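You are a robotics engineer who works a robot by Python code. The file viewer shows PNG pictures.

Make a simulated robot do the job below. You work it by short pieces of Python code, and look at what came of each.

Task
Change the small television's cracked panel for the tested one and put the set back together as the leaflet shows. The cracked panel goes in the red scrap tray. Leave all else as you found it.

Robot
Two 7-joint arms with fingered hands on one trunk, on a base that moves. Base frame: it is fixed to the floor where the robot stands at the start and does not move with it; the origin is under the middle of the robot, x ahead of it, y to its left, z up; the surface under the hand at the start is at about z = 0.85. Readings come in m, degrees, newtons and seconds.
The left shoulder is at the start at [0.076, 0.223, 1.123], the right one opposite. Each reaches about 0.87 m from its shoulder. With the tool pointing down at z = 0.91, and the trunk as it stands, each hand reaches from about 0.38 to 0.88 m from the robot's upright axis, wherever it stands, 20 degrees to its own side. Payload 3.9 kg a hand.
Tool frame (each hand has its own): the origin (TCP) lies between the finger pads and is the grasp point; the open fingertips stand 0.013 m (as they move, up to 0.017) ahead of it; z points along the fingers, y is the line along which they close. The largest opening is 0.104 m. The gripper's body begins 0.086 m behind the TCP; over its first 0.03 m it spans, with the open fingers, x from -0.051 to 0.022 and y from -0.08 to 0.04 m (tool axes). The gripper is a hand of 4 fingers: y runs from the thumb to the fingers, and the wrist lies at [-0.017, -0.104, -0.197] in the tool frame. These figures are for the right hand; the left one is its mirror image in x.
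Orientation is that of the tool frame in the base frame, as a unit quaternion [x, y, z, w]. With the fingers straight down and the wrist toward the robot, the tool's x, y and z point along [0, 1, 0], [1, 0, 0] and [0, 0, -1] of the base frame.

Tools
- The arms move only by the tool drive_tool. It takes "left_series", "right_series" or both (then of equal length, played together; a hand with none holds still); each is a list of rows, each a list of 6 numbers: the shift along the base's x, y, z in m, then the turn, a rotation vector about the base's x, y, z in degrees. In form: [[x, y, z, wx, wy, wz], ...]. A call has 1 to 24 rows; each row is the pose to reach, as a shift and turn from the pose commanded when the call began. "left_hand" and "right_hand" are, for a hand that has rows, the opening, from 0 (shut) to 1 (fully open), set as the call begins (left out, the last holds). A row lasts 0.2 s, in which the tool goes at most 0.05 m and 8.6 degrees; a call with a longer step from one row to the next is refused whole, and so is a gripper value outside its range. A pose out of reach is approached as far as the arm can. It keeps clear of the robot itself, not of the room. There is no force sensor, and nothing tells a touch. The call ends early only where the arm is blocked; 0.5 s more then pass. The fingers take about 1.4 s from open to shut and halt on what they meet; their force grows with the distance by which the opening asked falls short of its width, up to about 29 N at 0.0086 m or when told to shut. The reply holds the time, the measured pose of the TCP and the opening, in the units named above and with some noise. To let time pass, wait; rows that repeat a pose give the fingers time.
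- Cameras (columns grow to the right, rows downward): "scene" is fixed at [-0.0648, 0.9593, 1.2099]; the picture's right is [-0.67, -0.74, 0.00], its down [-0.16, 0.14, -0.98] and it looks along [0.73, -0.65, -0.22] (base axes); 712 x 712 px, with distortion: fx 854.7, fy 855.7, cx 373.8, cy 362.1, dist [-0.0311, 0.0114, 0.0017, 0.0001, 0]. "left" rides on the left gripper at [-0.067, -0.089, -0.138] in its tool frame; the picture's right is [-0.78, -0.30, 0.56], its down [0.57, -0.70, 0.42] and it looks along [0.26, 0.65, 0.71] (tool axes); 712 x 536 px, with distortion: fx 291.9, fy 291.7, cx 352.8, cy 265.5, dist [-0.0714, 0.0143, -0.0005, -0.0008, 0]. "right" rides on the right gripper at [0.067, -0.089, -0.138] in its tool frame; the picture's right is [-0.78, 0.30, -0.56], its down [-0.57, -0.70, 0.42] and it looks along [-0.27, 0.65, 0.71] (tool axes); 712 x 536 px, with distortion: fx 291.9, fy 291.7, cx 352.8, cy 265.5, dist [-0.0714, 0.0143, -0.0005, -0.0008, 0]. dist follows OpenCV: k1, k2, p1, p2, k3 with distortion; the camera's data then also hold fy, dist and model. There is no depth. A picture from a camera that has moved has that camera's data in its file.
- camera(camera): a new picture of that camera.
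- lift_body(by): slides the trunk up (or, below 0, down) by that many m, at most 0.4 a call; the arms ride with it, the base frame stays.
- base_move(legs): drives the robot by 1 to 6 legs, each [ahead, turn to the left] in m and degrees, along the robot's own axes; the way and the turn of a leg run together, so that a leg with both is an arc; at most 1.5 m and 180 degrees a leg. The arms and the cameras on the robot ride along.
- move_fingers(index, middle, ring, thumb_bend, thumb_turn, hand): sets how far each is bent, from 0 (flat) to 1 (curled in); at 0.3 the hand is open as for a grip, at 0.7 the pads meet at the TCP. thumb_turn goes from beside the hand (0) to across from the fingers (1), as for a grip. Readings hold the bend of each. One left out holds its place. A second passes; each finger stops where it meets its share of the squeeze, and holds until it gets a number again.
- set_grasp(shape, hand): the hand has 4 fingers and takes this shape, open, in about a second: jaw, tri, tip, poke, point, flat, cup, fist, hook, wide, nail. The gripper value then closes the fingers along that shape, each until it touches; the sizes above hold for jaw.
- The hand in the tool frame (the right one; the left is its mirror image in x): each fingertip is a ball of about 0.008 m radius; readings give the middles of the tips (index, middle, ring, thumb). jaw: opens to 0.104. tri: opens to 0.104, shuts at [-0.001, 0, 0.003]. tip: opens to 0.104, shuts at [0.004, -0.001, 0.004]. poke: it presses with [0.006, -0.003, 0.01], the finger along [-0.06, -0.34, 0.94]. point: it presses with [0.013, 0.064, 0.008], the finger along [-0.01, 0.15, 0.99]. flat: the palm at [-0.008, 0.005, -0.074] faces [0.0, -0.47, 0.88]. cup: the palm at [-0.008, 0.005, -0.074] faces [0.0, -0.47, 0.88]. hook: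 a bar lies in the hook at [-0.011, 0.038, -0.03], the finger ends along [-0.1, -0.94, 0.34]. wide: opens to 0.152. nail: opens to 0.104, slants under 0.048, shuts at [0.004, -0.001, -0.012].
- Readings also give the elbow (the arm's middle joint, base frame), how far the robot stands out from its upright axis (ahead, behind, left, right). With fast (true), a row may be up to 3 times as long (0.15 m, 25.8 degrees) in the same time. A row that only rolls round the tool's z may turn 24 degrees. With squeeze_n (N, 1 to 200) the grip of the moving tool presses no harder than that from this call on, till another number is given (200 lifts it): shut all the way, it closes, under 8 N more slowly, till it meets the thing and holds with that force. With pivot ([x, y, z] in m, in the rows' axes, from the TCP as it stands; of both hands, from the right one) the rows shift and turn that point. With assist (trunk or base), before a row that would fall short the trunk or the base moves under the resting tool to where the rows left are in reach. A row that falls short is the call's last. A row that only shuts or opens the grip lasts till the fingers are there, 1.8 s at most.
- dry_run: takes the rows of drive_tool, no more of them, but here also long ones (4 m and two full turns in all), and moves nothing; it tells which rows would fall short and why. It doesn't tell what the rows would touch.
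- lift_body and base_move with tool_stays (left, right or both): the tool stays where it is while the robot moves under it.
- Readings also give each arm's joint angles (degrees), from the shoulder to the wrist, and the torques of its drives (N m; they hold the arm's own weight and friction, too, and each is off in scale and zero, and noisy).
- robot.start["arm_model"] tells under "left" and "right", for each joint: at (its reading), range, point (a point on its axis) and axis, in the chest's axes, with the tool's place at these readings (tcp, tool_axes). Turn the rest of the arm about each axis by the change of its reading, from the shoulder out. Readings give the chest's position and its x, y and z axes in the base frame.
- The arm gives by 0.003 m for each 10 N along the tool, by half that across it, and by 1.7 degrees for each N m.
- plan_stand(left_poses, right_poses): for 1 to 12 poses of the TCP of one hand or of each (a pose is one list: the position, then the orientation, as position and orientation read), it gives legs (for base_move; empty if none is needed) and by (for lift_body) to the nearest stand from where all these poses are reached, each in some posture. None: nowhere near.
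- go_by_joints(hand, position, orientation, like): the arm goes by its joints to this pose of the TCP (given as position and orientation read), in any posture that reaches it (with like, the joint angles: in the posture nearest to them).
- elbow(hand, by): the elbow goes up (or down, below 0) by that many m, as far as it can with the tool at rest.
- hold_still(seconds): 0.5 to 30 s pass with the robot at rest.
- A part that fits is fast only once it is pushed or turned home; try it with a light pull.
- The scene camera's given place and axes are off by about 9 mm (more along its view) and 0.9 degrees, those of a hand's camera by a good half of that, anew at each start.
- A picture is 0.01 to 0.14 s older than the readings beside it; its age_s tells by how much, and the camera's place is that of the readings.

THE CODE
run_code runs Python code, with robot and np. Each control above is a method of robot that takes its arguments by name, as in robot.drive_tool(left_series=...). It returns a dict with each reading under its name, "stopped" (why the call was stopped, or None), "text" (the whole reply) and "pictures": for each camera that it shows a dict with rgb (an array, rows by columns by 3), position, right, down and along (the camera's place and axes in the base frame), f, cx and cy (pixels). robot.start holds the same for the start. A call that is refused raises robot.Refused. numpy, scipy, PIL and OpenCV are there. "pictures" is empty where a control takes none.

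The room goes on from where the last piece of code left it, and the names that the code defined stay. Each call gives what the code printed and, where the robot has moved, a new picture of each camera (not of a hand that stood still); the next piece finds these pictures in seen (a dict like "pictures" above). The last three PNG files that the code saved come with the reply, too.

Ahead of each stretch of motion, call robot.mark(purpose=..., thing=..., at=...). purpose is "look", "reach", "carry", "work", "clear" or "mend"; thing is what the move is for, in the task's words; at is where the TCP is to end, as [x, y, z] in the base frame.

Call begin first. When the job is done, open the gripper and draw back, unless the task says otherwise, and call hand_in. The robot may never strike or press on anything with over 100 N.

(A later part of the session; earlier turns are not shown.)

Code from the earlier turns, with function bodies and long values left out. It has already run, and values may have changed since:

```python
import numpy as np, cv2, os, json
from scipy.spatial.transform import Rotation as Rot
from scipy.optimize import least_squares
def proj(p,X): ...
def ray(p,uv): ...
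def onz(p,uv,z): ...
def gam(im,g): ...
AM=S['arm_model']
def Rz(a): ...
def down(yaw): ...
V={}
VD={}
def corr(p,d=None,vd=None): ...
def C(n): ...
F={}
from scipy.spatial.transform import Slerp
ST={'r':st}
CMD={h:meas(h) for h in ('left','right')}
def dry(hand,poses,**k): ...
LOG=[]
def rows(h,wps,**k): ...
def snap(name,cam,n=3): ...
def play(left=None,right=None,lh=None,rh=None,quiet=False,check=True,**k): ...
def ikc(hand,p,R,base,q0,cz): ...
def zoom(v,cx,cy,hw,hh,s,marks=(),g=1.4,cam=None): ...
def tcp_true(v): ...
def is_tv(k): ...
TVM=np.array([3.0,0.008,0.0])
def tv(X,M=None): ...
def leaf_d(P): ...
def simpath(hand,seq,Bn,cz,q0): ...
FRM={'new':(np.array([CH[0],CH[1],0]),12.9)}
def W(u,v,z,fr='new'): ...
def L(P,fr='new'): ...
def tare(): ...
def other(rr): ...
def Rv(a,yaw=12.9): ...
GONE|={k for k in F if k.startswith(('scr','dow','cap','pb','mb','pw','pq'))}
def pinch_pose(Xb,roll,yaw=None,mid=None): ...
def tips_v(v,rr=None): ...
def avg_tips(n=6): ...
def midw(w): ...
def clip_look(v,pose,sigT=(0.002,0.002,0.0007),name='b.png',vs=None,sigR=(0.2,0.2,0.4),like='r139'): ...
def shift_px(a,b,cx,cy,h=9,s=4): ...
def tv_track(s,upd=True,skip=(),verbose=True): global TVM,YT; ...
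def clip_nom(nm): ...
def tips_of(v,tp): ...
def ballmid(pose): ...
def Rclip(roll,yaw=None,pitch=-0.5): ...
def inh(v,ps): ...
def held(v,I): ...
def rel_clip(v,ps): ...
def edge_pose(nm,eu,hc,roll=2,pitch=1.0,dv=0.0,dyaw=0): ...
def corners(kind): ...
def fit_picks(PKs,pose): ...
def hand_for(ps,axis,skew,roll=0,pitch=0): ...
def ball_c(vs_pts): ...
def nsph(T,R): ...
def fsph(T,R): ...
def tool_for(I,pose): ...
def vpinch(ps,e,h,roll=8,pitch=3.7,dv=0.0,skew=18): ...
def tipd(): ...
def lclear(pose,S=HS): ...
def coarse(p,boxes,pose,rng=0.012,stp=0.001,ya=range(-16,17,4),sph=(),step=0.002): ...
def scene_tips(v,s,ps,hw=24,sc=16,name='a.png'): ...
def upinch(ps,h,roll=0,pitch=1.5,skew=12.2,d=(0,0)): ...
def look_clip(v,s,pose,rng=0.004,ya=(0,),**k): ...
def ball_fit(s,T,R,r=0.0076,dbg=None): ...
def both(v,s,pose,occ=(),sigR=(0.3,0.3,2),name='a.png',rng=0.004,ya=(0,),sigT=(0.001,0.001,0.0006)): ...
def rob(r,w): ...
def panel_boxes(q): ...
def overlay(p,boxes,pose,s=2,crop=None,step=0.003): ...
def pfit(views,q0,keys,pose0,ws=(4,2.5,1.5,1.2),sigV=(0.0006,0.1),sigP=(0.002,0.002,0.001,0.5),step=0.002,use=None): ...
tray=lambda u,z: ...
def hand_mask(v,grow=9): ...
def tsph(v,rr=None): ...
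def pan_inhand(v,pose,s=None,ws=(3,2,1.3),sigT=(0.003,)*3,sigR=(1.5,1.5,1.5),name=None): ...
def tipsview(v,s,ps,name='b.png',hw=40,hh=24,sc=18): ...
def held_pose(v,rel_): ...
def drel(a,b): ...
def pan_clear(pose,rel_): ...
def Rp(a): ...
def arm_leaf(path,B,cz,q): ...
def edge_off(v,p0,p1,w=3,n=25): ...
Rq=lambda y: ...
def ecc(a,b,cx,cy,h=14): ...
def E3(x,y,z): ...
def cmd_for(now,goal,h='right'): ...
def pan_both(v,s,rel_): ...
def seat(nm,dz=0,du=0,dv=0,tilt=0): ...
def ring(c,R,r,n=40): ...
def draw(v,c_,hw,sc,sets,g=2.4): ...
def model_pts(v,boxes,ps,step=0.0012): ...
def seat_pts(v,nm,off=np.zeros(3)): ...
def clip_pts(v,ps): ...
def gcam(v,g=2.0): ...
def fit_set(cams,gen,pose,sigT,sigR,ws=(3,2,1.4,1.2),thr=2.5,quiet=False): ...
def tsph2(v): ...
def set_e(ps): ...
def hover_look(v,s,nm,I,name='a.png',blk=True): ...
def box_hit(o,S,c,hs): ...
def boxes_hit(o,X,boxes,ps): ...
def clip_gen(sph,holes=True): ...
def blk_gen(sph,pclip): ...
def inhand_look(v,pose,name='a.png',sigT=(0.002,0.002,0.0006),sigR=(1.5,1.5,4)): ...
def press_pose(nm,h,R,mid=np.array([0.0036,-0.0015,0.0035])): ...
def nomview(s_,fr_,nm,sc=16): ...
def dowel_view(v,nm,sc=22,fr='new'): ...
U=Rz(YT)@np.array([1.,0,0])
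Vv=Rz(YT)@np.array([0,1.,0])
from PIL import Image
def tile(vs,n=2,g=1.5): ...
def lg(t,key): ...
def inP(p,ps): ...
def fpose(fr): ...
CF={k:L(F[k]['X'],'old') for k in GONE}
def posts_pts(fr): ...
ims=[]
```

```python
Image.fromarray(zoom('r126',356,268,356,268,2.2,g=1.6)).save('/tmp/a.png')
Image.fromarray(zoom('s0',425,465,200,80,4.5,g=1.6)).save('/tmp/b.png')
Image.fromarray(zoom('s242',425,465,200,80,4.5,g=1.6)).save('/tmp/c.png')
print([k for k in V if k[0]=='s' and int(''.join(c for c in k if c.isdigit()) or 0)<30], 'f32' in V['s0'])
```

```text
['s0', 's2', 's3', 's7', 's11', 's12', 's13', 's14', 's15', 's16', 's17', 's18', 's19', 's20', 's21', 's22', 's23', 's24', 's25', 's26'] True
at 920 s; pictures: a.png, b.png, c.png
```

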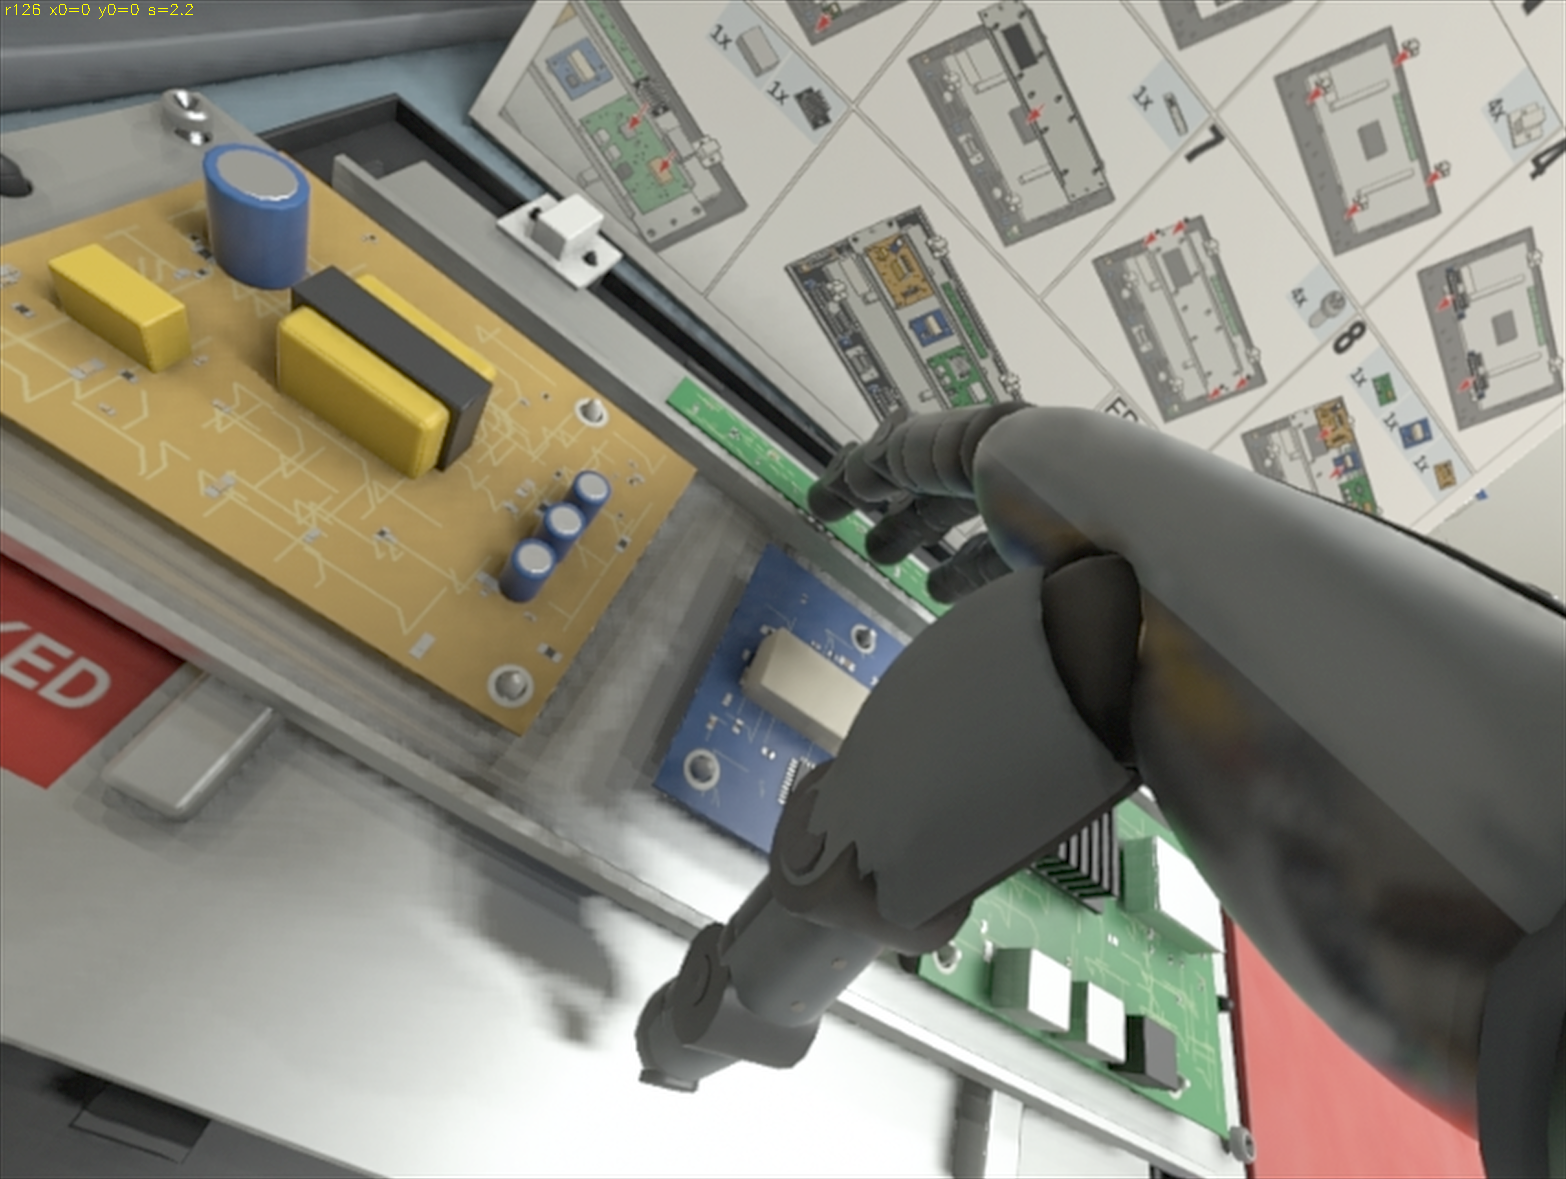

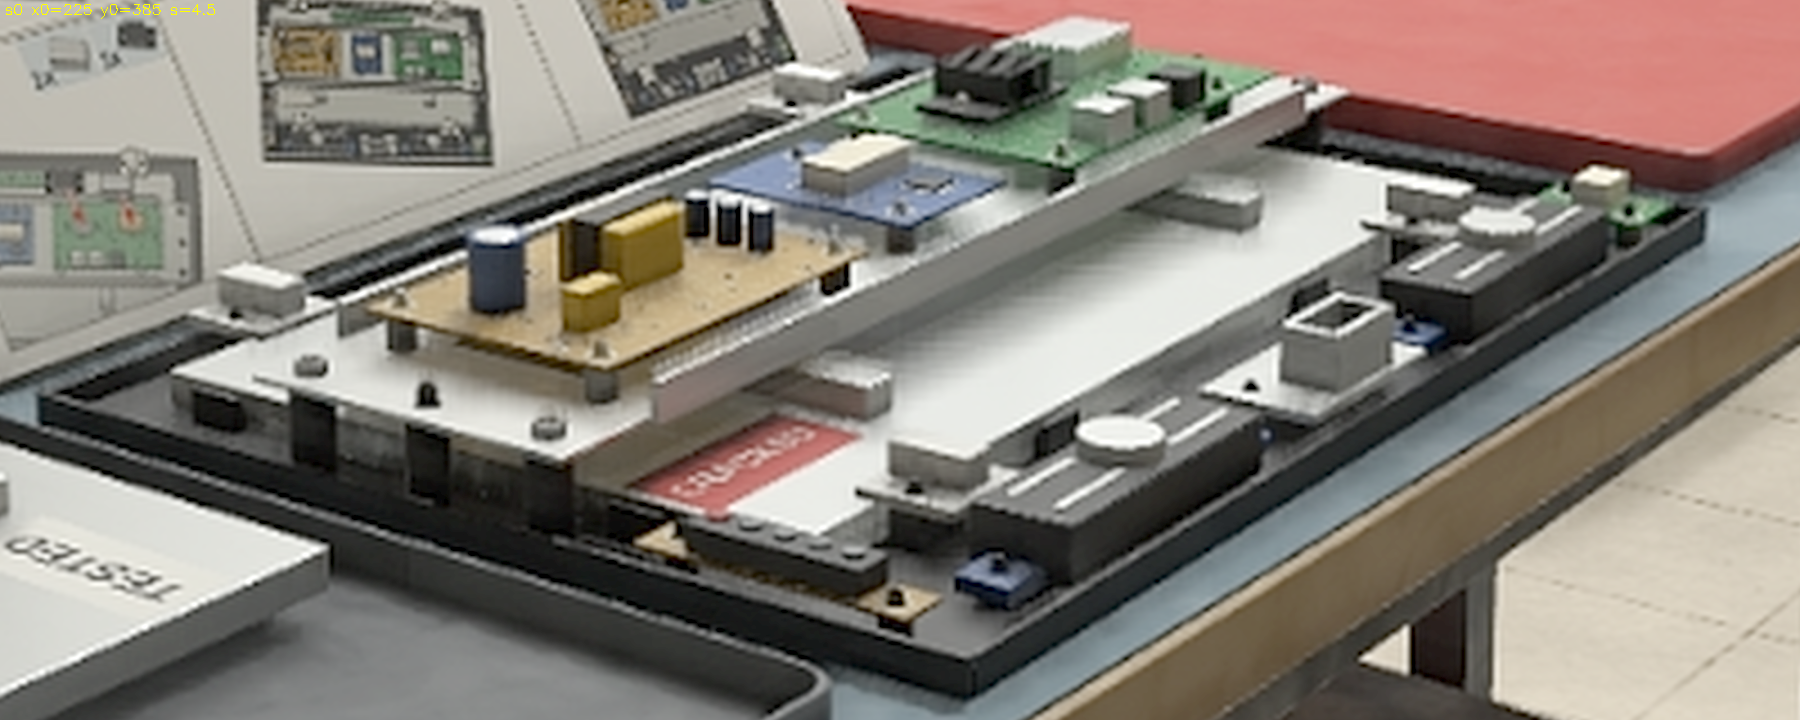

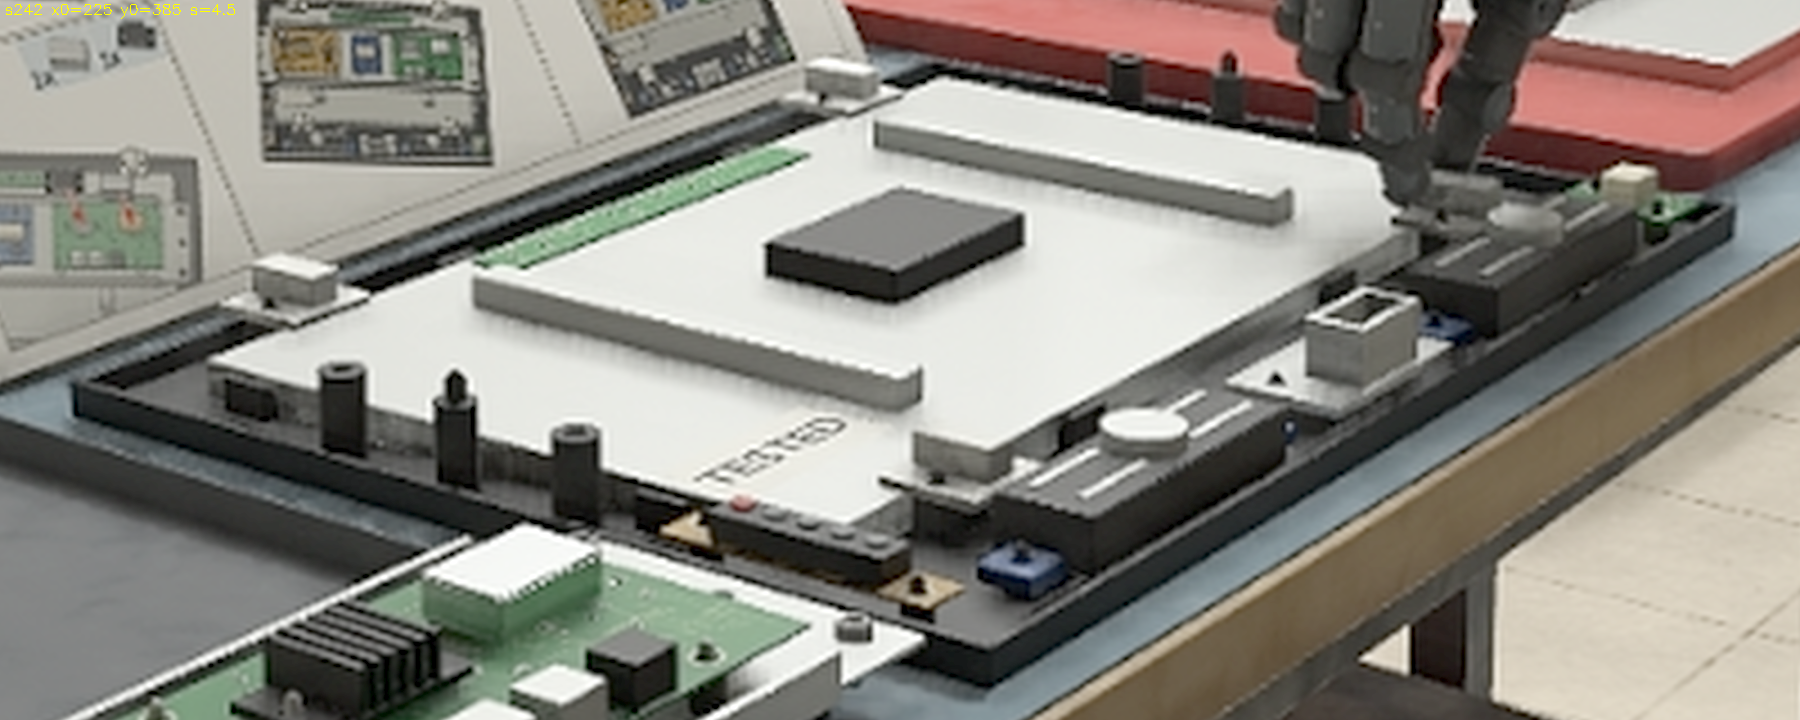

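```python
PATS=[]
def sq(v):
    if 'sq' not in V[v]: V[v]['sq']=cv2.GaussianBlur(np.sqrt(V[v]['f32'].astype(np.float32)+3),(0,0),0.6)
    return V[v]['sq']
def onpl(p,uv,X,n):
    d=ray(p,uv); return p['position']+d*(((X-p['position'])@n)/(d@n))[:,None]
def addpat(ref,ps,bod,px,h,z=None,X=None,n=None):
    pr=inP(ref,ps); px=np.round(px).astype(int)
    if X is None: X=onz(pr,px,z)
    if n is None:
        n=np.array([0,0,1.]) if ref[0]!='s' else pr['position']-X; n=n/np.linalg.norm(n)
    X=onpl(pr,px,X,n)[0]
    PATS.append(dict(ref=ref,pr=pr,body=bod,px=px,h=h,X=X,n=n,cam=V[ref]['cam']))
def pmatch(pa,v,pc,srch,thr=0.88):
    h=pa['h']; px=pa['px']; A=sq(pa['ref'])[px[1]-h:px[1]+h+1,px[0]-h:px[0]+h+1]
    if A.shape[:2]!=(2*h+1,2*h+1): return None
    g=np.arange(-h-srch,h+srch+1); G=np.stack(np.meshgrid(g+px[0],g+px[1]),-1).reshape(-1,2).astype(float)
    uv=proj(pc,onpl(pa['pr'],G,pa['X'],pa['n'])).reshape(len(g),len(g),2).astype(np.float32); c=uv[srch:-srch,srch:-srch]; H_,W_=sq(v).shape[:2]
    if c.min()<0 or c[...,0].max()>W_-1 or c[...,1].max()>H_-1: return None
    B=cv2.remap(sq(v),uv[...,0],uv[...,1],cv2.INTER_CUBIC,borderMode=cv2.BORDER_REPLICATE)
    r=cv2.matchTemplate(B,A,cv2.TM_CCOEFF_NORMED); j,i=np.unravel_index(r.argmax(),r.shape)
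    if r.max()<thr-0.05 or not(0<i<2*srch and 0<j<2*srch): return None
    M=np.float32([[1,0,i],[0,1,j]])
    try: cc,M=cv2.findTransformECC(A.mean(2),B.mean(2),M,cv2.MOTION_TRANSLATION,(3,50,1e-5),None,1)
    except cv2.error: return None
    d=M[:,2]-srch
    if cc<thr or np.abs(M[:,2]-[i,j]).max()>1.2: return None
    Ag=A.mean(2); gx,gy=np.gradient(Ag)[::-1]; Hs=np.array([[(gx*gx).sum(),(gx*gy).sum()],[(gx*gy).sum(),(gy*gy).sum()]]); w_,E=np.linalg.eigh(Hs); Wm=(E*np.sqrt(np.clip(w_/w_.max(),0.02,1)))@E.T
    return proj(pc,onpl(pa['pr'],px+d,pa['X'],pa['n'])[0]),cc,Wm
z2=lambda x,y:np.array([225+x/4.5-.5,385+y/4.5-.5]); po=fpose('old')
for x,y,z,h in [(497,270,.903,7),(590,300,.898,7),(630,245,.903,9),(728,222,.899,8),(600,365,.892,6),(405,318,.892,6),(835,265,.892,6),(855,165,.898,9),(900,222,.892,6),(995,85,.9,10),(1100,118,.898,7),(1170,90,.898,7),(1060,165,.892,6),(1218,92,.892,5),(1075,48,.9,7)]: addpat('s0',po,'ch',z2(x,y),h,z)
for x,y,z,h in [(260,298,.871,7),(60,410,.857,6),(715,522,.868,6),(835,548,.868,6),(895,600,.86,7),(1000,575,.861,8),(1120,440,.874,11),(1335,340,.874,12),(1410,335,.862,6),(1497,228,.874,8),(1605,190,.866,6),(1632,215,.86,5),(975,672,.856,7),(1695,222,.856,5),(220,410,.859,6),(930,470,.871,9),(1250,387,.865,6)]: addpat('s0',po,'set',z2(x,y),h,z)
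pn0=fpose('new0'); z3=lambda x,y:np.array([x/2.2-.5,y/2.2-.5])
for x,y,z,h in [(255,180,.912,22),(85,275,.903,16),(160,335,.902,16),(310,300,.909,16),(440,420,.908,22),(592,410,.894,12),(590,488,.904,12),(533,560,.904,12),(510,686,.894,14),(548,652,.8925,9),(422,645,.8925,9),(385,537,.8925,9),(217,488,.8925,10),(88,370,.8925,10),(200,260,.8925,10),(520,497,.8925,10),(622,543,.8925,8),(630,470,.8925,10),(290,470,.8925,16),(700,768,.894,13),(865,637,.894,10),(775,665,.902,16),(730,720,.8925,12),(945,958,.894,9),(1045,985,.903,20),(1100,1020,.903,18),(1150,1045,.903,16),(1150,880,.902,14),(1180,1090,.894,9),(1112,940,.8925,8),(1098,895,.897,10)]: addpat('r126',pn0,'ch',z3(x,y),h,z)
for x,y,z,h in [(398,118,.857,14),(570,215,.8767,13),(590,258,.868,10),(525,215,.867,10),(185,1125,.858,14),(100,1110,.858,14)]: addpat('r126',pn0,'set',z3(x,y),h,z)
I3=(np.zeros(3),np.eye(3)); cam=C('r126'); nst=0
for k,f in F.items():
    if f['auto'] and not is_tv(k) and len(f['obs'])>=4 and abs(f['n'][2])<0.9:
        uv=proj(cam,f['X'])
        if 250<uv[0]<690 and 14<uv[1]<170 and abs(leaf_d(f['X'][None])[0] if np.ndim(leaf_d(f['X'][None])) else leaf_d(f['X']))<0.02: addpat('r126',I3,'world',uv,12,X=f['X'],n=f['n']); nst+=1
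print(nst)
def ch_fit(views,ch,st,srch=(10,4,3),sigS=(0.001,0.001,0.15),verbose=True,fix_set=False,upd=True):
    """ch: chassis pose guess; st: (origin,yaw) of the set. Returns both refined."""
    hv=[v for v in views if V[v]['cam']!='scene']; sv=np.r_[[0.0008]*3,[np.radians(0.15)]*3]; x=np.zeros(9+6*len(hv))
    def un(x):
        c=(ch[0]+ch[1]@np.array([0,0,.89])+x[:3],Rot.from_rotvec(x[3:6]).as_matrix()@ch[1]); c=(c[0]-c[1]@np.array([0,0,.89]),c[1]); s_=(st[0]+[x[6],x[7],0],st[1]+x[8])
        cams={v:(corr(V[v],None,x[9+6*hv.index(v):15+6*hv.index(v)]) if v in hv else C(v)) for v in views}
        return {'ch':c,'set':fpose(s_),'world':I3},s_,cams
    for sr in srch:
        PS_,s_,cams=un(x); M=[]
        for v in views:
            for b in PS_:
                pc=inP(cams[v],PS_[b]); A=[(pa,pmatch(pa,v,pc,sr)) for pa in PATS if pa['body']==b and pa['cam']==V[v]['cam']]; A=[a for a in A if a[1] is not None]
                if A: M.append((v,b,np.array([a[0]['X'] for a in A]),np.array([a[1][0] for a in A]),np.array([a[1][2]/(0.08+2.5*(1-a[1][1])) for a in A])))
        def er(x):
            PS_,s_,cams=un(x); return [proj(cams[v],PS_[b][0]+X@PS_[b][1].T)-uv for v,b,X,uv,w in M]
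        res=lambda x: np.concatenate([np.einsum('nij,nj->ni',m[4],e).ravel() for e,m in zip(er(x),M)]+[x[:3]/0.02,x[3:6]/0.2,x[6:9]/np.array(sigS)*(1000 if fix_set else 1),x[9:]/np.tile(sv,len(hv))])
        so=least_squares(res,x,loss='soft_l1',x_scale=np.r_[[.001]*3,[.003]*3,.001,.001,.2,np.tile(sv,len(hv))]); x=so.x
    PS_,s_,cams=un(x)
    if upd:
        for i,v in enumerate(hv): VD[v]=x[9+6*i:15+6*i]
    if verbose: print([(m[0],m[1],len(e),round(float(np.median(np.linalg.norm(e,axis=1))),2)) for e,m in zip(er(x),M)],'set d',np.round(x[6:8]@Rz(st[1])[:2,:2]*1e3,2),round(x[8],3)); ch_rel(PS_['ch'],s_)
    return PS_['ch'],s_
def ch_rel(ch,st):
    o=[np.round((L(ch[0]+ch[1]@np.array([0,v_,.8785]),st)-[0,v_,.8785])*1e3,2) for v_ in(.196,-.196)]
    print('  left hole',o[0],'right hole',o[1],'rot',np.round(np.degrees(Rot.from_matrix(Rz(st[1]).T@ch[1]).as_rotvec()),2))
for n_,dz in[(126,0),(127,0),(130,0),(131,0),(132,.008),(133,.03)]:
    vs=[v for v in('r%d'%n_,'s%d'%n_) if v in V]; print(vs); ch_fit(vs,(pn0[0]+[0,0,dz],pn0[1]),FRM['new0'],upd=False)
```

```text
24
['r126', 's126']
[('r126', 'ch', 31, 0.01), ('r126', 'set', 6, 0.06), ('r126', 'world', 24, 0.02), ('s126', 'ch', 13, 0.3), ('s126', 'set', 14, 0.34)] set d [-0.07  0.02] -0.018
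  left hole [ 0.02 -0.    0.04] right hole [ 0.04 -0.    0.1 ] rot [-0.01  0.02  0.  ]
['r127', 's127']
[('r127', 'ch', 30, 0.09), ('r127', 'set', 6, 0.11), ('r127', 'world', 24, 0.04), ('s127', 'ch', 13, 0.32), ('s127', 'set', 14, 0.33)] set d [-0.06 -0.  ] -0.018
  left hole [-0.61  0.05  0.09] right hole [-0.67  0.05  0.07] rot [ 0.    0.   -0.01]
['r130', 's130']
[('r130', 'ch', 29, 0.09), ('r130', 'set', 6, 0.08), ('r130', 'world', 17, 0.04), ('s130', 'ch', 11, 0.35), ('s130', 'set', 14, 0.37)] set d [0.01 0.  ] -0.017
  left hole [-0.85  0.28  0.11] right hole [-0.35  0.28  0.11] rot [0.   0.02 0.07]
['r131', 's131']
[('r131', 'ch', 29, 0.07), ('r131', 'set', 6, 0.09), ('r131', 'world', 18, 0.03), ('s131', 'ch', 11, 0.39), ('s131', 'set', 14, 0.36)] set d [-0.04  0.01] -0.019
  left hole [-0.87  0.29  0.1 ] right hole [-0.73  0.29  0.09] rot [0.   0.03 0.02]
['r132', 's132']
[('r132', 'ch', 29, 0.08), ('r132', 'set', 6, 0.2), ('r132', 'world', 19, 0.04), ('s132', 'ch', 11, 0.33), ('s132', 'set', 14, 0.36)] set d [ 0.11 -0.01] -0.006
  left hole [-0.65 -0.28  3.89] right hole [-1.07 -0.22 10.29] rot [-0.94  0.82 -0.07]
['r133', 's133']
[('r133', 'ch', 28, 0.08), ('r133', 'set', 2, 0.37), ('r133', 'world', 24, 0.05), ('s133', 'ch', 10, 0.38), ('s133', 'set', 14, 0.23)] set d [-0.22 -0.32] -0.157
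  left hole [-1.56 -1.04 28.32] right hole [ 0.73 -1.01 32.46] rot [-0.61  0.87  0.33]
at 920 s; pictures: none, as the robot has not moved
```

```python
far=(np.array([0,0,1.]),np.eye(3))
for s in ['s0','s2','s125','s126','s138']:
    print(s); c_,s_=ch_fit([s],fpose('old' if s in('s0','s2') else 'new0'),FRM['old' if s in('s0','s2') else 'new0'],upd=False,sigS=(0.003,0.003,0.5))
for s in ['s228','s233','s242']:
    print(s); c_,s_=ch_fit([s],far,FRM['new'],upd=False,sigS=(0.003,0.003,0.5)); print(s_)
# chassis on the tray from the picture at release
pt,Rt=tcp_true('r133'); c133,_=ch_fit(['r133','s133'],(pn0[0]+[0,0,.03],pn0[1]),FRM['new0'],upd=False,verbose=False); ICH=inh('r133',c133)
sv_=[p for p in PATS]; PATS[:]=[p for p in sv_ if p['body']=='ch' and p['cam']!='scene']
c137,_=ch_fit(['r137'],held_pose('r137',ICH),FRM['new0'],upd=False); PATS[:]=sv_
print(c137[0]+c137[1]@[0,0,.8785],np.degrees(Rot.from_matrix(c137[1]).as_euler('ZYX')))
def ch_pts(ps):
    o=[ring(np.array([0,v_,.8805]),np.eye(3),0.003,16) for v_ in(.196,-.196)]+[ring(np.array([u_,v_,.8845]),np.eye(3),0.004,16) for v_ in(.196,-.196) for u_ in(.04,-.04)]
    return ps[0]+np.vstack(o)@ps[1].T
Image.fromarray(np.hstack([draw('s242',(50,660),50,6,[(ch_pts(c137),(255,0,0))],g=1.3),draw('s242',(390,520),50,6,[(ch_pts(c137),(255,0,0))],g=1.3),draw('r233',(160,270),75,4,[(ch_pts(c137),(255,0,0))],g=1.3)])).save('/tmp/a.png')
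print(np.round(ICH[0]+ICH[1]@[0,0,.8785],4),np.round(ICH[1],3))
```

```text
s0
[('s0', 'ch', 15, 0.0), ('s0', 'set', 17, 0.0)] set d [0. 0.] 0.0
  left hole [-0.  0.  0.] right hole [0. 0. 0.] rot [0. 0. 0.]
s2
[('s2', 'ch', 2, 0.0), ('s2', 'set', 16, 0.02)] set d [-0.02  0.03] -0.003
  left hole [-0.18  0.09  0.79] right hole [ 0.05  0.1  -1.59] rot [ 0.35 -0.01  0.03]
s125
[('s125', 'ch', 15, 0.18), ('s125', 'set', 15, 0.16)] set d [-0.21 -0.56] -0.177
  left hole [ 0.68 -0.31 -0.27] right hole [-0.02 -0.31 -0.  ] rot [-0.04 -0.11 -0.1 ]
s126
[('s126', 'ch', 13, 0.17), ('s126', 'set', 14, 0.16)] set d [-0.19 -0.59] -0.177
  left hole [0.06 0.42 0.04] right hole [-0.45  0.42  0.29] rot [-0.04 -0.09 -0.07]
s138
[('s138', 'set', 15, 0.26)] set d [-0.21 -0.55] -0.167
  left hole [-0.36  0.55  0.  ] right hole [0.78 0.55 0.  ] rot [0.   0.   0.17]
s228
[('s228', 'set', 14, 0.13)] set d [-0.48  0.35] -0.14
  left hole [-682.42  -75.64 1000.  ] right hole [-747.22  -70.25 1000.  ] rot [ 0.    0.   -9.52]
(array([0.69292516, 0.19011982, 0.        ]), np.float64(9.516010741358429))
s233
[('s233', 'set', 16, 0.14)] set d [-0.4   0.23] -0.15
  left hole [-682.52  -75.64 1000.  ] right hole [-747.27  -70.26 1000.  ] rot [ 0.    0.   -9.51]
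(array([0.6930292 , 0.19001536, 0.        ]), np.float64(9.506352771514429))
s242
[('s242', 'set', 16, 0.16)] set d [-0.45  0.32] -0.15
  left hole [-682.48  -75.74 1000.  ] right hole [-747.22  -70.36 1000.  ] rot [ 0.    0.   -9.51]
(array([0.69296816, 0.19010138, 0.        ]), np.float64(9.505952310688025))
[('r137', 'ch', 23, 0.17)] set d [-0.  0.] 0.0
  left hole [-86.16 430.81 -12.45] right hole [-112.21  431.67  -11.63] rot [-0.12  0.04 -3.81]
[0.5109378  0.59725594 0.86646109] [ 9.08983539  0.03783873 -0.11916116]
[-0.0031  0.0084  0.0012] [[-0.001  1.     0.024]
 [ 0.998  0.002 -0.06 ]
 [-0.06   0.024 -0.998]]
at 920 s; pictures: a.png
```

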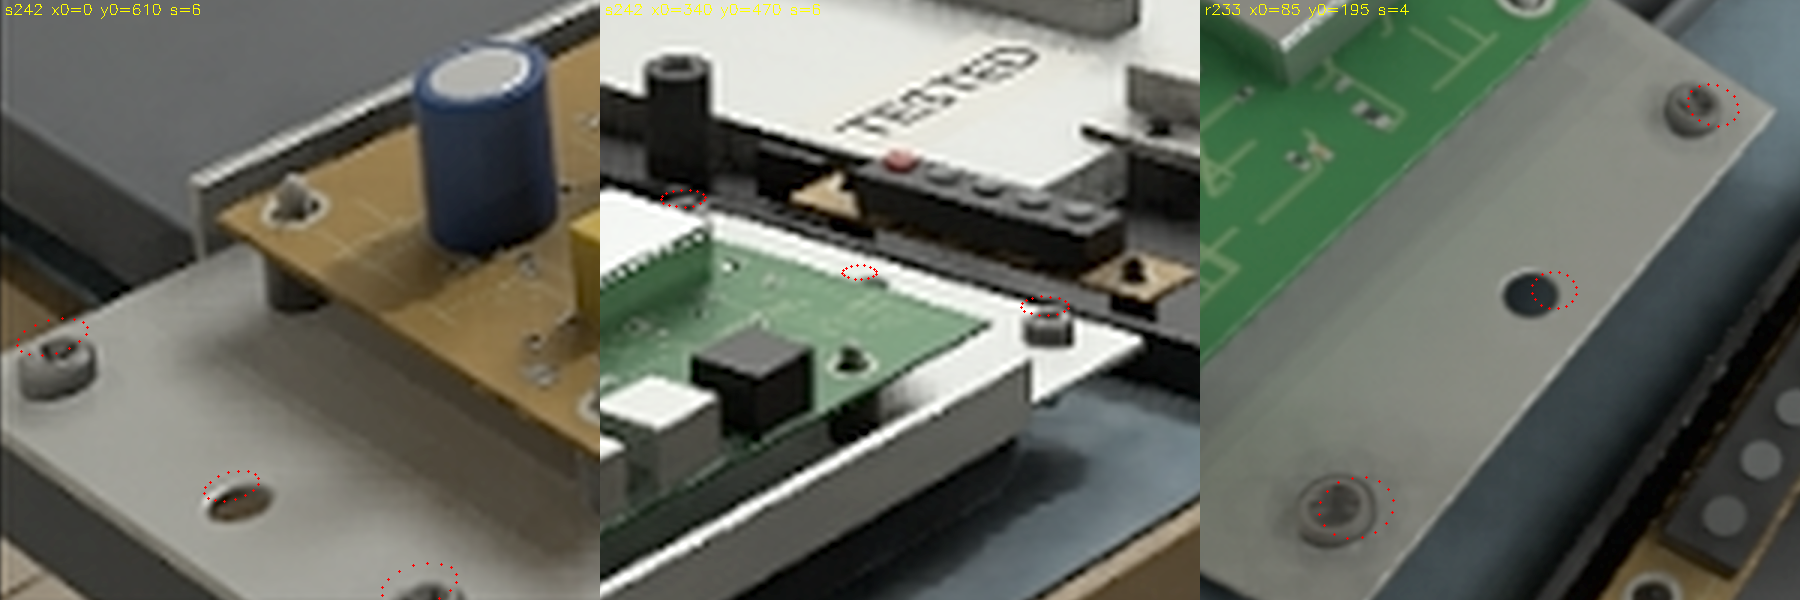

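```python
FRM['old2']=(FRM['old'][0]+Rz(10.3)@np.array([0.0002,0.00057,0]),FRM['old'][1]+0.172)
oldp=[p for p in PATS if p['ref']=='s0']; PATS[:]=[p for p in PATS if p['ref']!='s0']
for p in oldp: addpat('s0',fpose('old2'),p['body'],p['px'],p['h'],p['X'][2])
for s in ['s125','s126']: ch_fit([s],fpose('new0'),FRM['new0'],upd=False,sigS=(0.003,0.003,0.5))
def set_now(s,upd=True):
    global YT,TVM,U,Vv
    import io,contextlib
    c_,s_=ch_fit([s],far,FRM['new'],upd=False,sigS=(0.003,0.003,0.5),verbose=False,srch=(6,3))
    print('set shift mm',np.round(L(s_[0])[:2]*1e3,2),'deg %.3f'%(s_[1]-FRM['new'][1]))
    if upd: set_frame(s_)
    return s_
def set_frame(s_):
    global YT,TVM,U,Vv
    FRM['new']=s_; YT=s_[1]; U,Vv=Rz(YT)[:,0],Rz(YT)[:,1]
    TVM=least_squares(lambda M: np.r_[tv(W(0,0.2,0,'old'),M)-W(0,0.2,0),tv(W(0,-0.2,0,'old'),M)-W(0,-0.2,0)],TVM,x_scale=[0.3,0.001,0.001]).x
FRM['new3']=FRM['new']; set_now('s242'); print(FRM['new'])
ims=[draw(v,proj(C(v),W(0,0.196,0.877)),50 if v[0]=='r' else 40,6 if v[0]=='r' else 7.5,[(posts_pts('new'),(255,0,0))]) for v in ['r229','r233','s242']]
Image.fromarray(np.hstack(ims)).save('/tmp/a.png')
Bq=ST['r']['robot x, y, heading']; q0=ST['r']['right_joint angles']; cz=ST['r']['chest position'][2]
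RGt=Rv(3.4,9.1)@down(9.1); PGt=np.array([0.5005,0.5990,0.8655]); 
RGs=Rv(3.4,YT)@down(YT); PGs=W(-0.0085,0.003,0.88)
P1=CMD['right'][0]+[0,0,0.07]
seq=[CMD['right'],(P1,CMD['right'][1]),(PGt+[0.01,-0.06,0.09],RGt),(PGt,RGt),(PGt+[0,0,0.07],RGt),(PGs+[0,0,0.05],RGs),(PGs,RGs)]
print(simpath('right',seq,Bq,cz,q0))
for i in range(2,len(seq)+1): print(i,dry('right',seq[1:i]))
```

```text
[('s125', 'ch', 15, 0.18), ('s125', 'set', 15, 0.16)] set d [-0.02  0.02] -0.01
  left hole [ 0.66 -0.3  -0.28] right hole [-0.  -0.3  0. ] rot [-0.04 -0.09 -0.1 ]
[('s126', 'ch', 13, 0.13), ('s126', 'set', 14, 0.16)] set d [ 0.02 -0.03] -0.007
  left hole [-0.31  0.88  0.23] right hole [-0.64  0.88  0.4 ] rot [-0.03 -0.11 -0.05]
set shift mm [-0.23  0.89] deg 0.022
(array([0.69308088, 0.19069439, 0.        ]), np.float64(9.678297568455353))
(2, [[31, 110, -73, 128, 133, -11, -71], [39, 121, -71, 135, 140, -18, -70], [47, -2, -61, 83, 7, -103, 89], [59, -10, -77, 56, 22, -84, 102], [63, -7, -71, 66, 23, -94, 99], [6, 43, -26, 123, 13, -86, 59], [4, 41, -30, 117, 8, -78, 61]])
2 every row is in reach
right fingertips at the last pose, as now bent (base frame): [[0.608, 0.053, 0.95], [0.619, 0.033, 1.005], [0.636, 0.026, 1.014], [0.612, 0.027, 0.95]]
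3 every row is in reach
right fingertips at the last pose, as now bent (base frame): [[0.522, 0.549, 0.951], [0.513, 0.528, 1.005], [0.512, 0.509, 1.014], [0.498, 0.537, 0.953]]
4 every row is in reach
right fingertips at the last pose, as now bent (base frame): [[0.512, 0.609, 0.861], [0.503, 0.588, 0.915], [0.502, 0.569, 0.924], [0.488, 0.597, 0.863]]
5 every row is in reach
right fingertips at the last pose, as now bent (base frame): [[0.512, 0.609, 0.931], [0.503, 0.588, 0.985], [0.502, 0.569, 0.994], [0.488, 0.597, 0.933]]
6 every row is in reach
right fingertips at the last pose, as now bent (base frame): [[0.695, 0.202, 0.925], [0.687, 0.181, 0.98], [0.686, 0.162, 0.988], [0.672, 0.19, 0.928]]
7 every row is in reach
right fingertips at the last pose, as now bent (base frame): [[0.695, 0.202, 0.875], [0.687, 0.181, 0.93], [0.686, 0.162, 0.938], [0.672, 0.19, 0.878]]
at 920 s; pictures: scene, a.png
```

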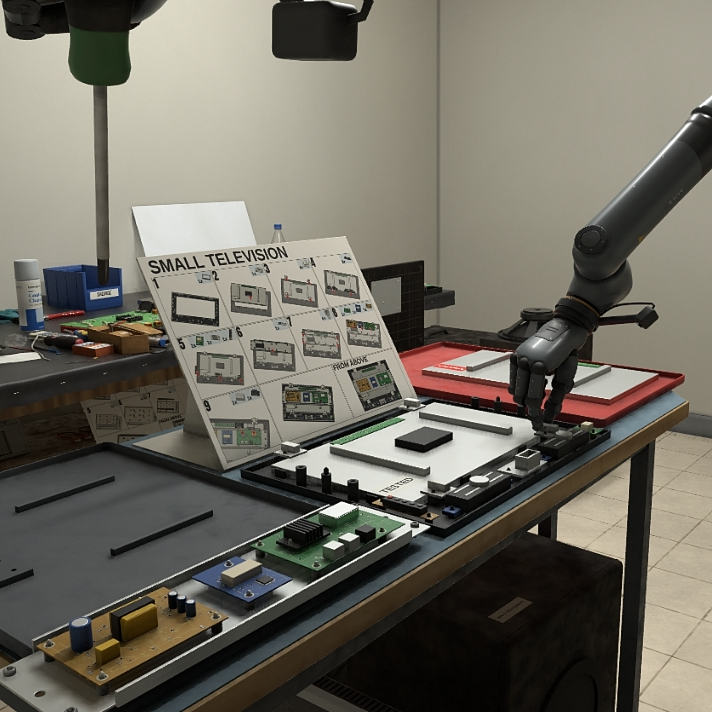

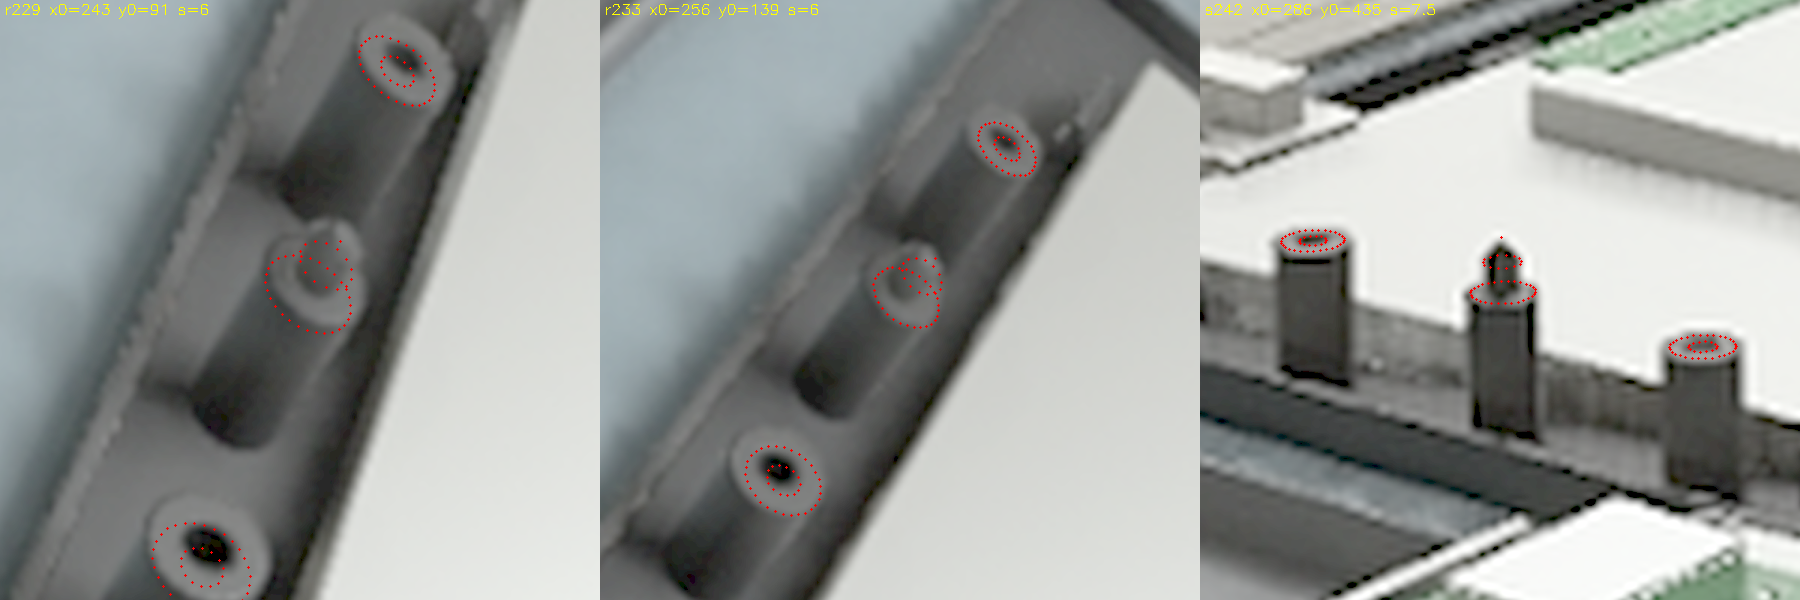

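```python
print(AM['right']['range'])
p0,R0=CMD['right']
Rh=Rv(0,9.1)@down(9.1); Ph=PGt+[0.004,-0.01,0.075]
sl=Slerp([0,1],Rot.from_matrix([R0,Rh]))
wps=[(p0+[0,0,0.02],R0,0.012),(p0+[-0.005,0.03,0.065],sl([0.2]).as_matrix()[0],0.03),(np.array([0.56,0.32,0.95]),sl([0.8]).as_matrix()[0],0.042),(Ph,Rh,0.042)]
rw=rows('right',wps,rnd=0.8); print(len(rw))
q=np.array(q0,float)
for p,R in rw:
    e,q=ikc('right',p,R,Bq,q,cz); print(np.round(p,3),np.round(q).astype(int),round(e,3))
print(dry('right',rw[:24]))
```

```text
[[-66.0, 170.0], [-23.0, 147.0], [-147.0, 147.0], [2.0, 144.0], [-164.0, 164.0], [-115.0, 115.0], [-172.0, 172.0]]
18
[0.613 0.04  0.891] [ 33 111 -73 129 134 -12 -71] 0.0
[0.613 0.042 0.904] [ 33 113 -72 131 133 -12 -69] 0.0
[0.611 0.052 0.922] [ 22 117 -62 137 109  -5 -39] 0.0
[0.608 0.069 0.941] [-22 131 -16 138 131   7 -40] 0.0
[0.602 0.099 0.949] [-32 143  -2 140 150  16 -41] 0.0
[0.595 0.139 0.949] [-38 145   8 139 162  21 -43] 1.374
[0.587 0.178 0.95 ] [-45 145  15 138 162  25 -37] 3.76
[0.58  0.218 0.95 ] [-52 145  23 137 162  29 -33] 6.219
[0.572 0.257 0.95 ] [-62 145  32 135 162  34 -30] 8.711
[0.564 0.297 0.95 ] [-64 145  36 134 162  33 -24] 11.334
[0.557 0.337 0.949] [-64 145  39 133 162  30 -19] 13.963
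[0.548 0.377 0.948] [-64 145  42 133 162  27 -16] 16.412
[0.54  0.417 0.947] [-64 145  44 132 162  25 -13] 19.066
[0.532 0.458 0.945] [-64 145  47 132 162  23 -11] 21.884
[0.523 0.498 0.944] [-64 145  49 131 162  21  -8] 24.839
[0.515 0.539 0.942] [-64 145  51 131 162  20  -5] 27.91
[0.508 0.573 0.941] [-64 145  53 131 162  19  -3] 30.598
[0.504 0.589 0.94 ] [-64 145  54 131 162  19  -2] 31.886
every row is in reach
right fingertips at the last pose, as now bent (base frame): [[0.516, 0.599, 0.936], [0.504, 0.577, 0.99], [0.503, 0.558, 0.998], [0.492, 0.587, 0.937]]
at 920 s; pictures: scene
```

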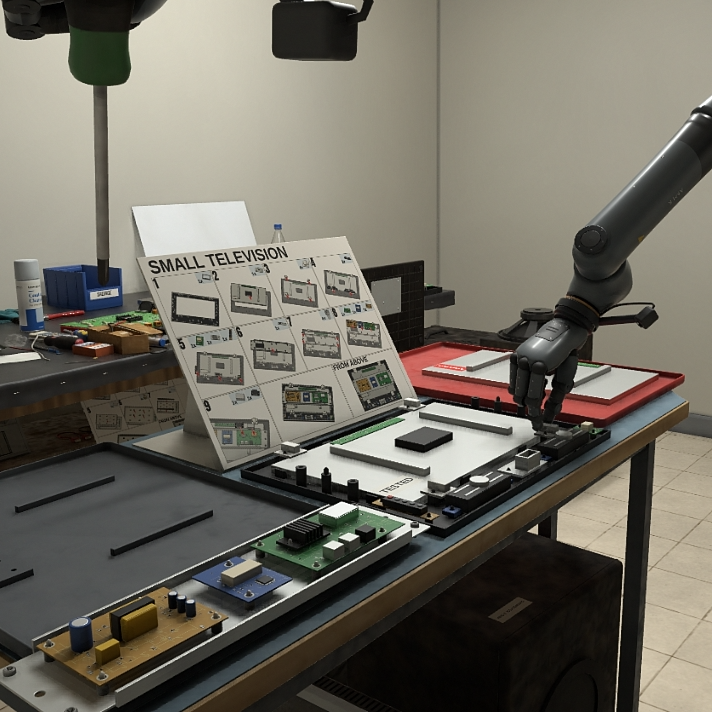

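```python
def simrows(hand,rw,show=False,B=None,cz=None,q=None):
    B=ST['r']['robot x, y, heading'] if B is None else B; cz=cz or ST['r']['chest position'][2]; q=np.array(ST['r'][hand+'_joint angles'] if q is None else q,float); rg=np.array(AM[hand]['range']); mx=0; wo=999; em=0
    for p,R in rw:
        e,q2=ikc(hand,p,R,B,q,cz); mx=max(mx,np.abs(q2-q).max()); q=q2; wo=min(wo,np.minimum(q-rg[:,0],rg[:,1]-q).min()); em=max(em,e)
        if show: print(np.round(p,3),np.round(q).astype(int),round(e,3))
    return round(em,2),int(wo),int(mx),np.round(q).astype(int).tolist()
def mkpath(f1,f2,z=0.94):
    return rows('right',[(p0+[0,0,0.02],R0,0.012),(np.array([0.61,0.08,z-0.005]),sl([f1]).as_matrix()[0],0.03),(np.array([0.565,0.32,z]),sl([f2]).as_matrix()[0],0.04),(Ph,Rh,0.04)],rnd=0.8)
for f1,f2 in [(0,0),(0,0.2),(0,0.4),(0.05,0.5),(0.1,0.3),(0,0.6)]:
    rw=mkpath(f1,f2); print(f1,f2,len(rw),simrows('right',rw),dry('right',rw).split('\n')[0])
```

```text
0 0 22 (np.float64(0.0), 4, 31, [66, -2, -77, 72, 26, -94, 105]) every row is in reach
0 0.2 19 (np.float64(0.0), 4, 41, [69, -1, -80, 73, 31, -93, 107]) every row is in reach
0 0.4 18 (np.float64(0.0), 4, 54, [73, 0, -84, 74, 37, -91, 111]) every row is in reach
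0.05 0.5 18 (np.float64(0.0), 3, 49, [76, 1, -87, 75, 41, -90, 113]) every row is in reach
0.1 0.3 18 (np.float64(0.0), 4, 85, [74, 1, -84, 74, 38, -91, 111]) every row is in reach
0 0.6 18 (np.float64(0.0), 3, 62, [77, 1, -87, 75, 42, -89, 113]) every row is in reach
at 920 s; pictures: scene
```

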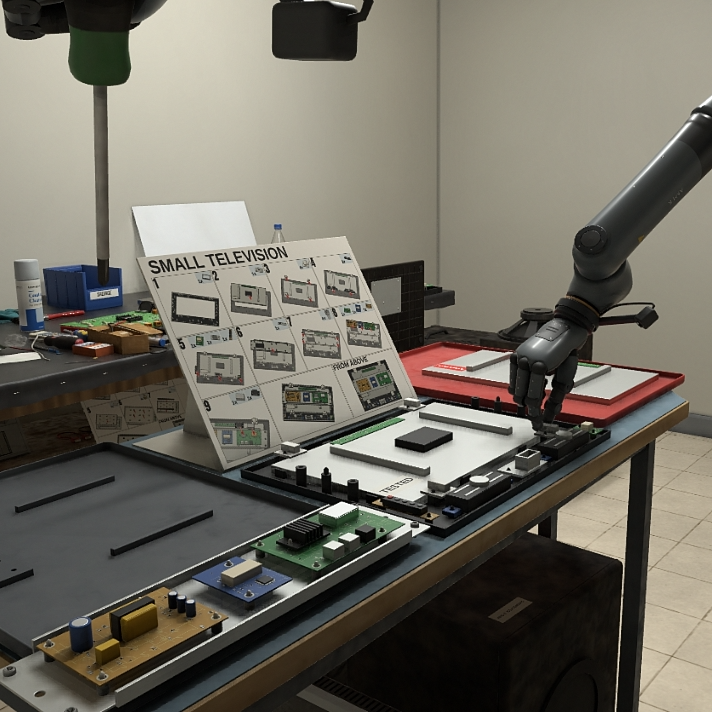

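```python
robot.mark(purpose='reach',thing='chassis',at=[float(x) for x in PGt])
rw=mkpath(0,0.2)
rr=play(right=rw,rh=0.3,squeeze_n=200)
other(robot.set_grasp(shape='wide',hand='right'))
snap('r243','right',3); snap('s243','scene',4)
set_now('s243',upd=False); print(ST['r']['right_fingertips'],ST['r']['right_width'])
Image.fromarray(np.hstack([np.array(nomview('s228','new3','NR')),np.array(nomview('s243','new3','NR'))])).save('/tmp/a.png')
```

```text
right p [0.5041 0.5901 0.9432] err mm [-0.4  1.1  2.7] deg [-0.15 -0.17 -0.02] w 0.0273 q [59.9, -6.2, -70.4, 68.9, 17.1, -95.8, 98.9] tq [14.53, -1.65, 6.43, 3.9, -1.54, -0.16, 0.01]
t 924.4 stopped None chest [0.1162, 0.1736, 1.2705]
set shift mm [ 0.03 -0.05] deg 0.001
[[0.0144, 0.082, -0.0139], [-0.0109, 0.0767, -0.0103], [-0.0355, 0.0753, -0.0116], [0.0004, -0.0818, -0.0131]] 0.1469
at 925 s; pictures: scene, right, a.png
```

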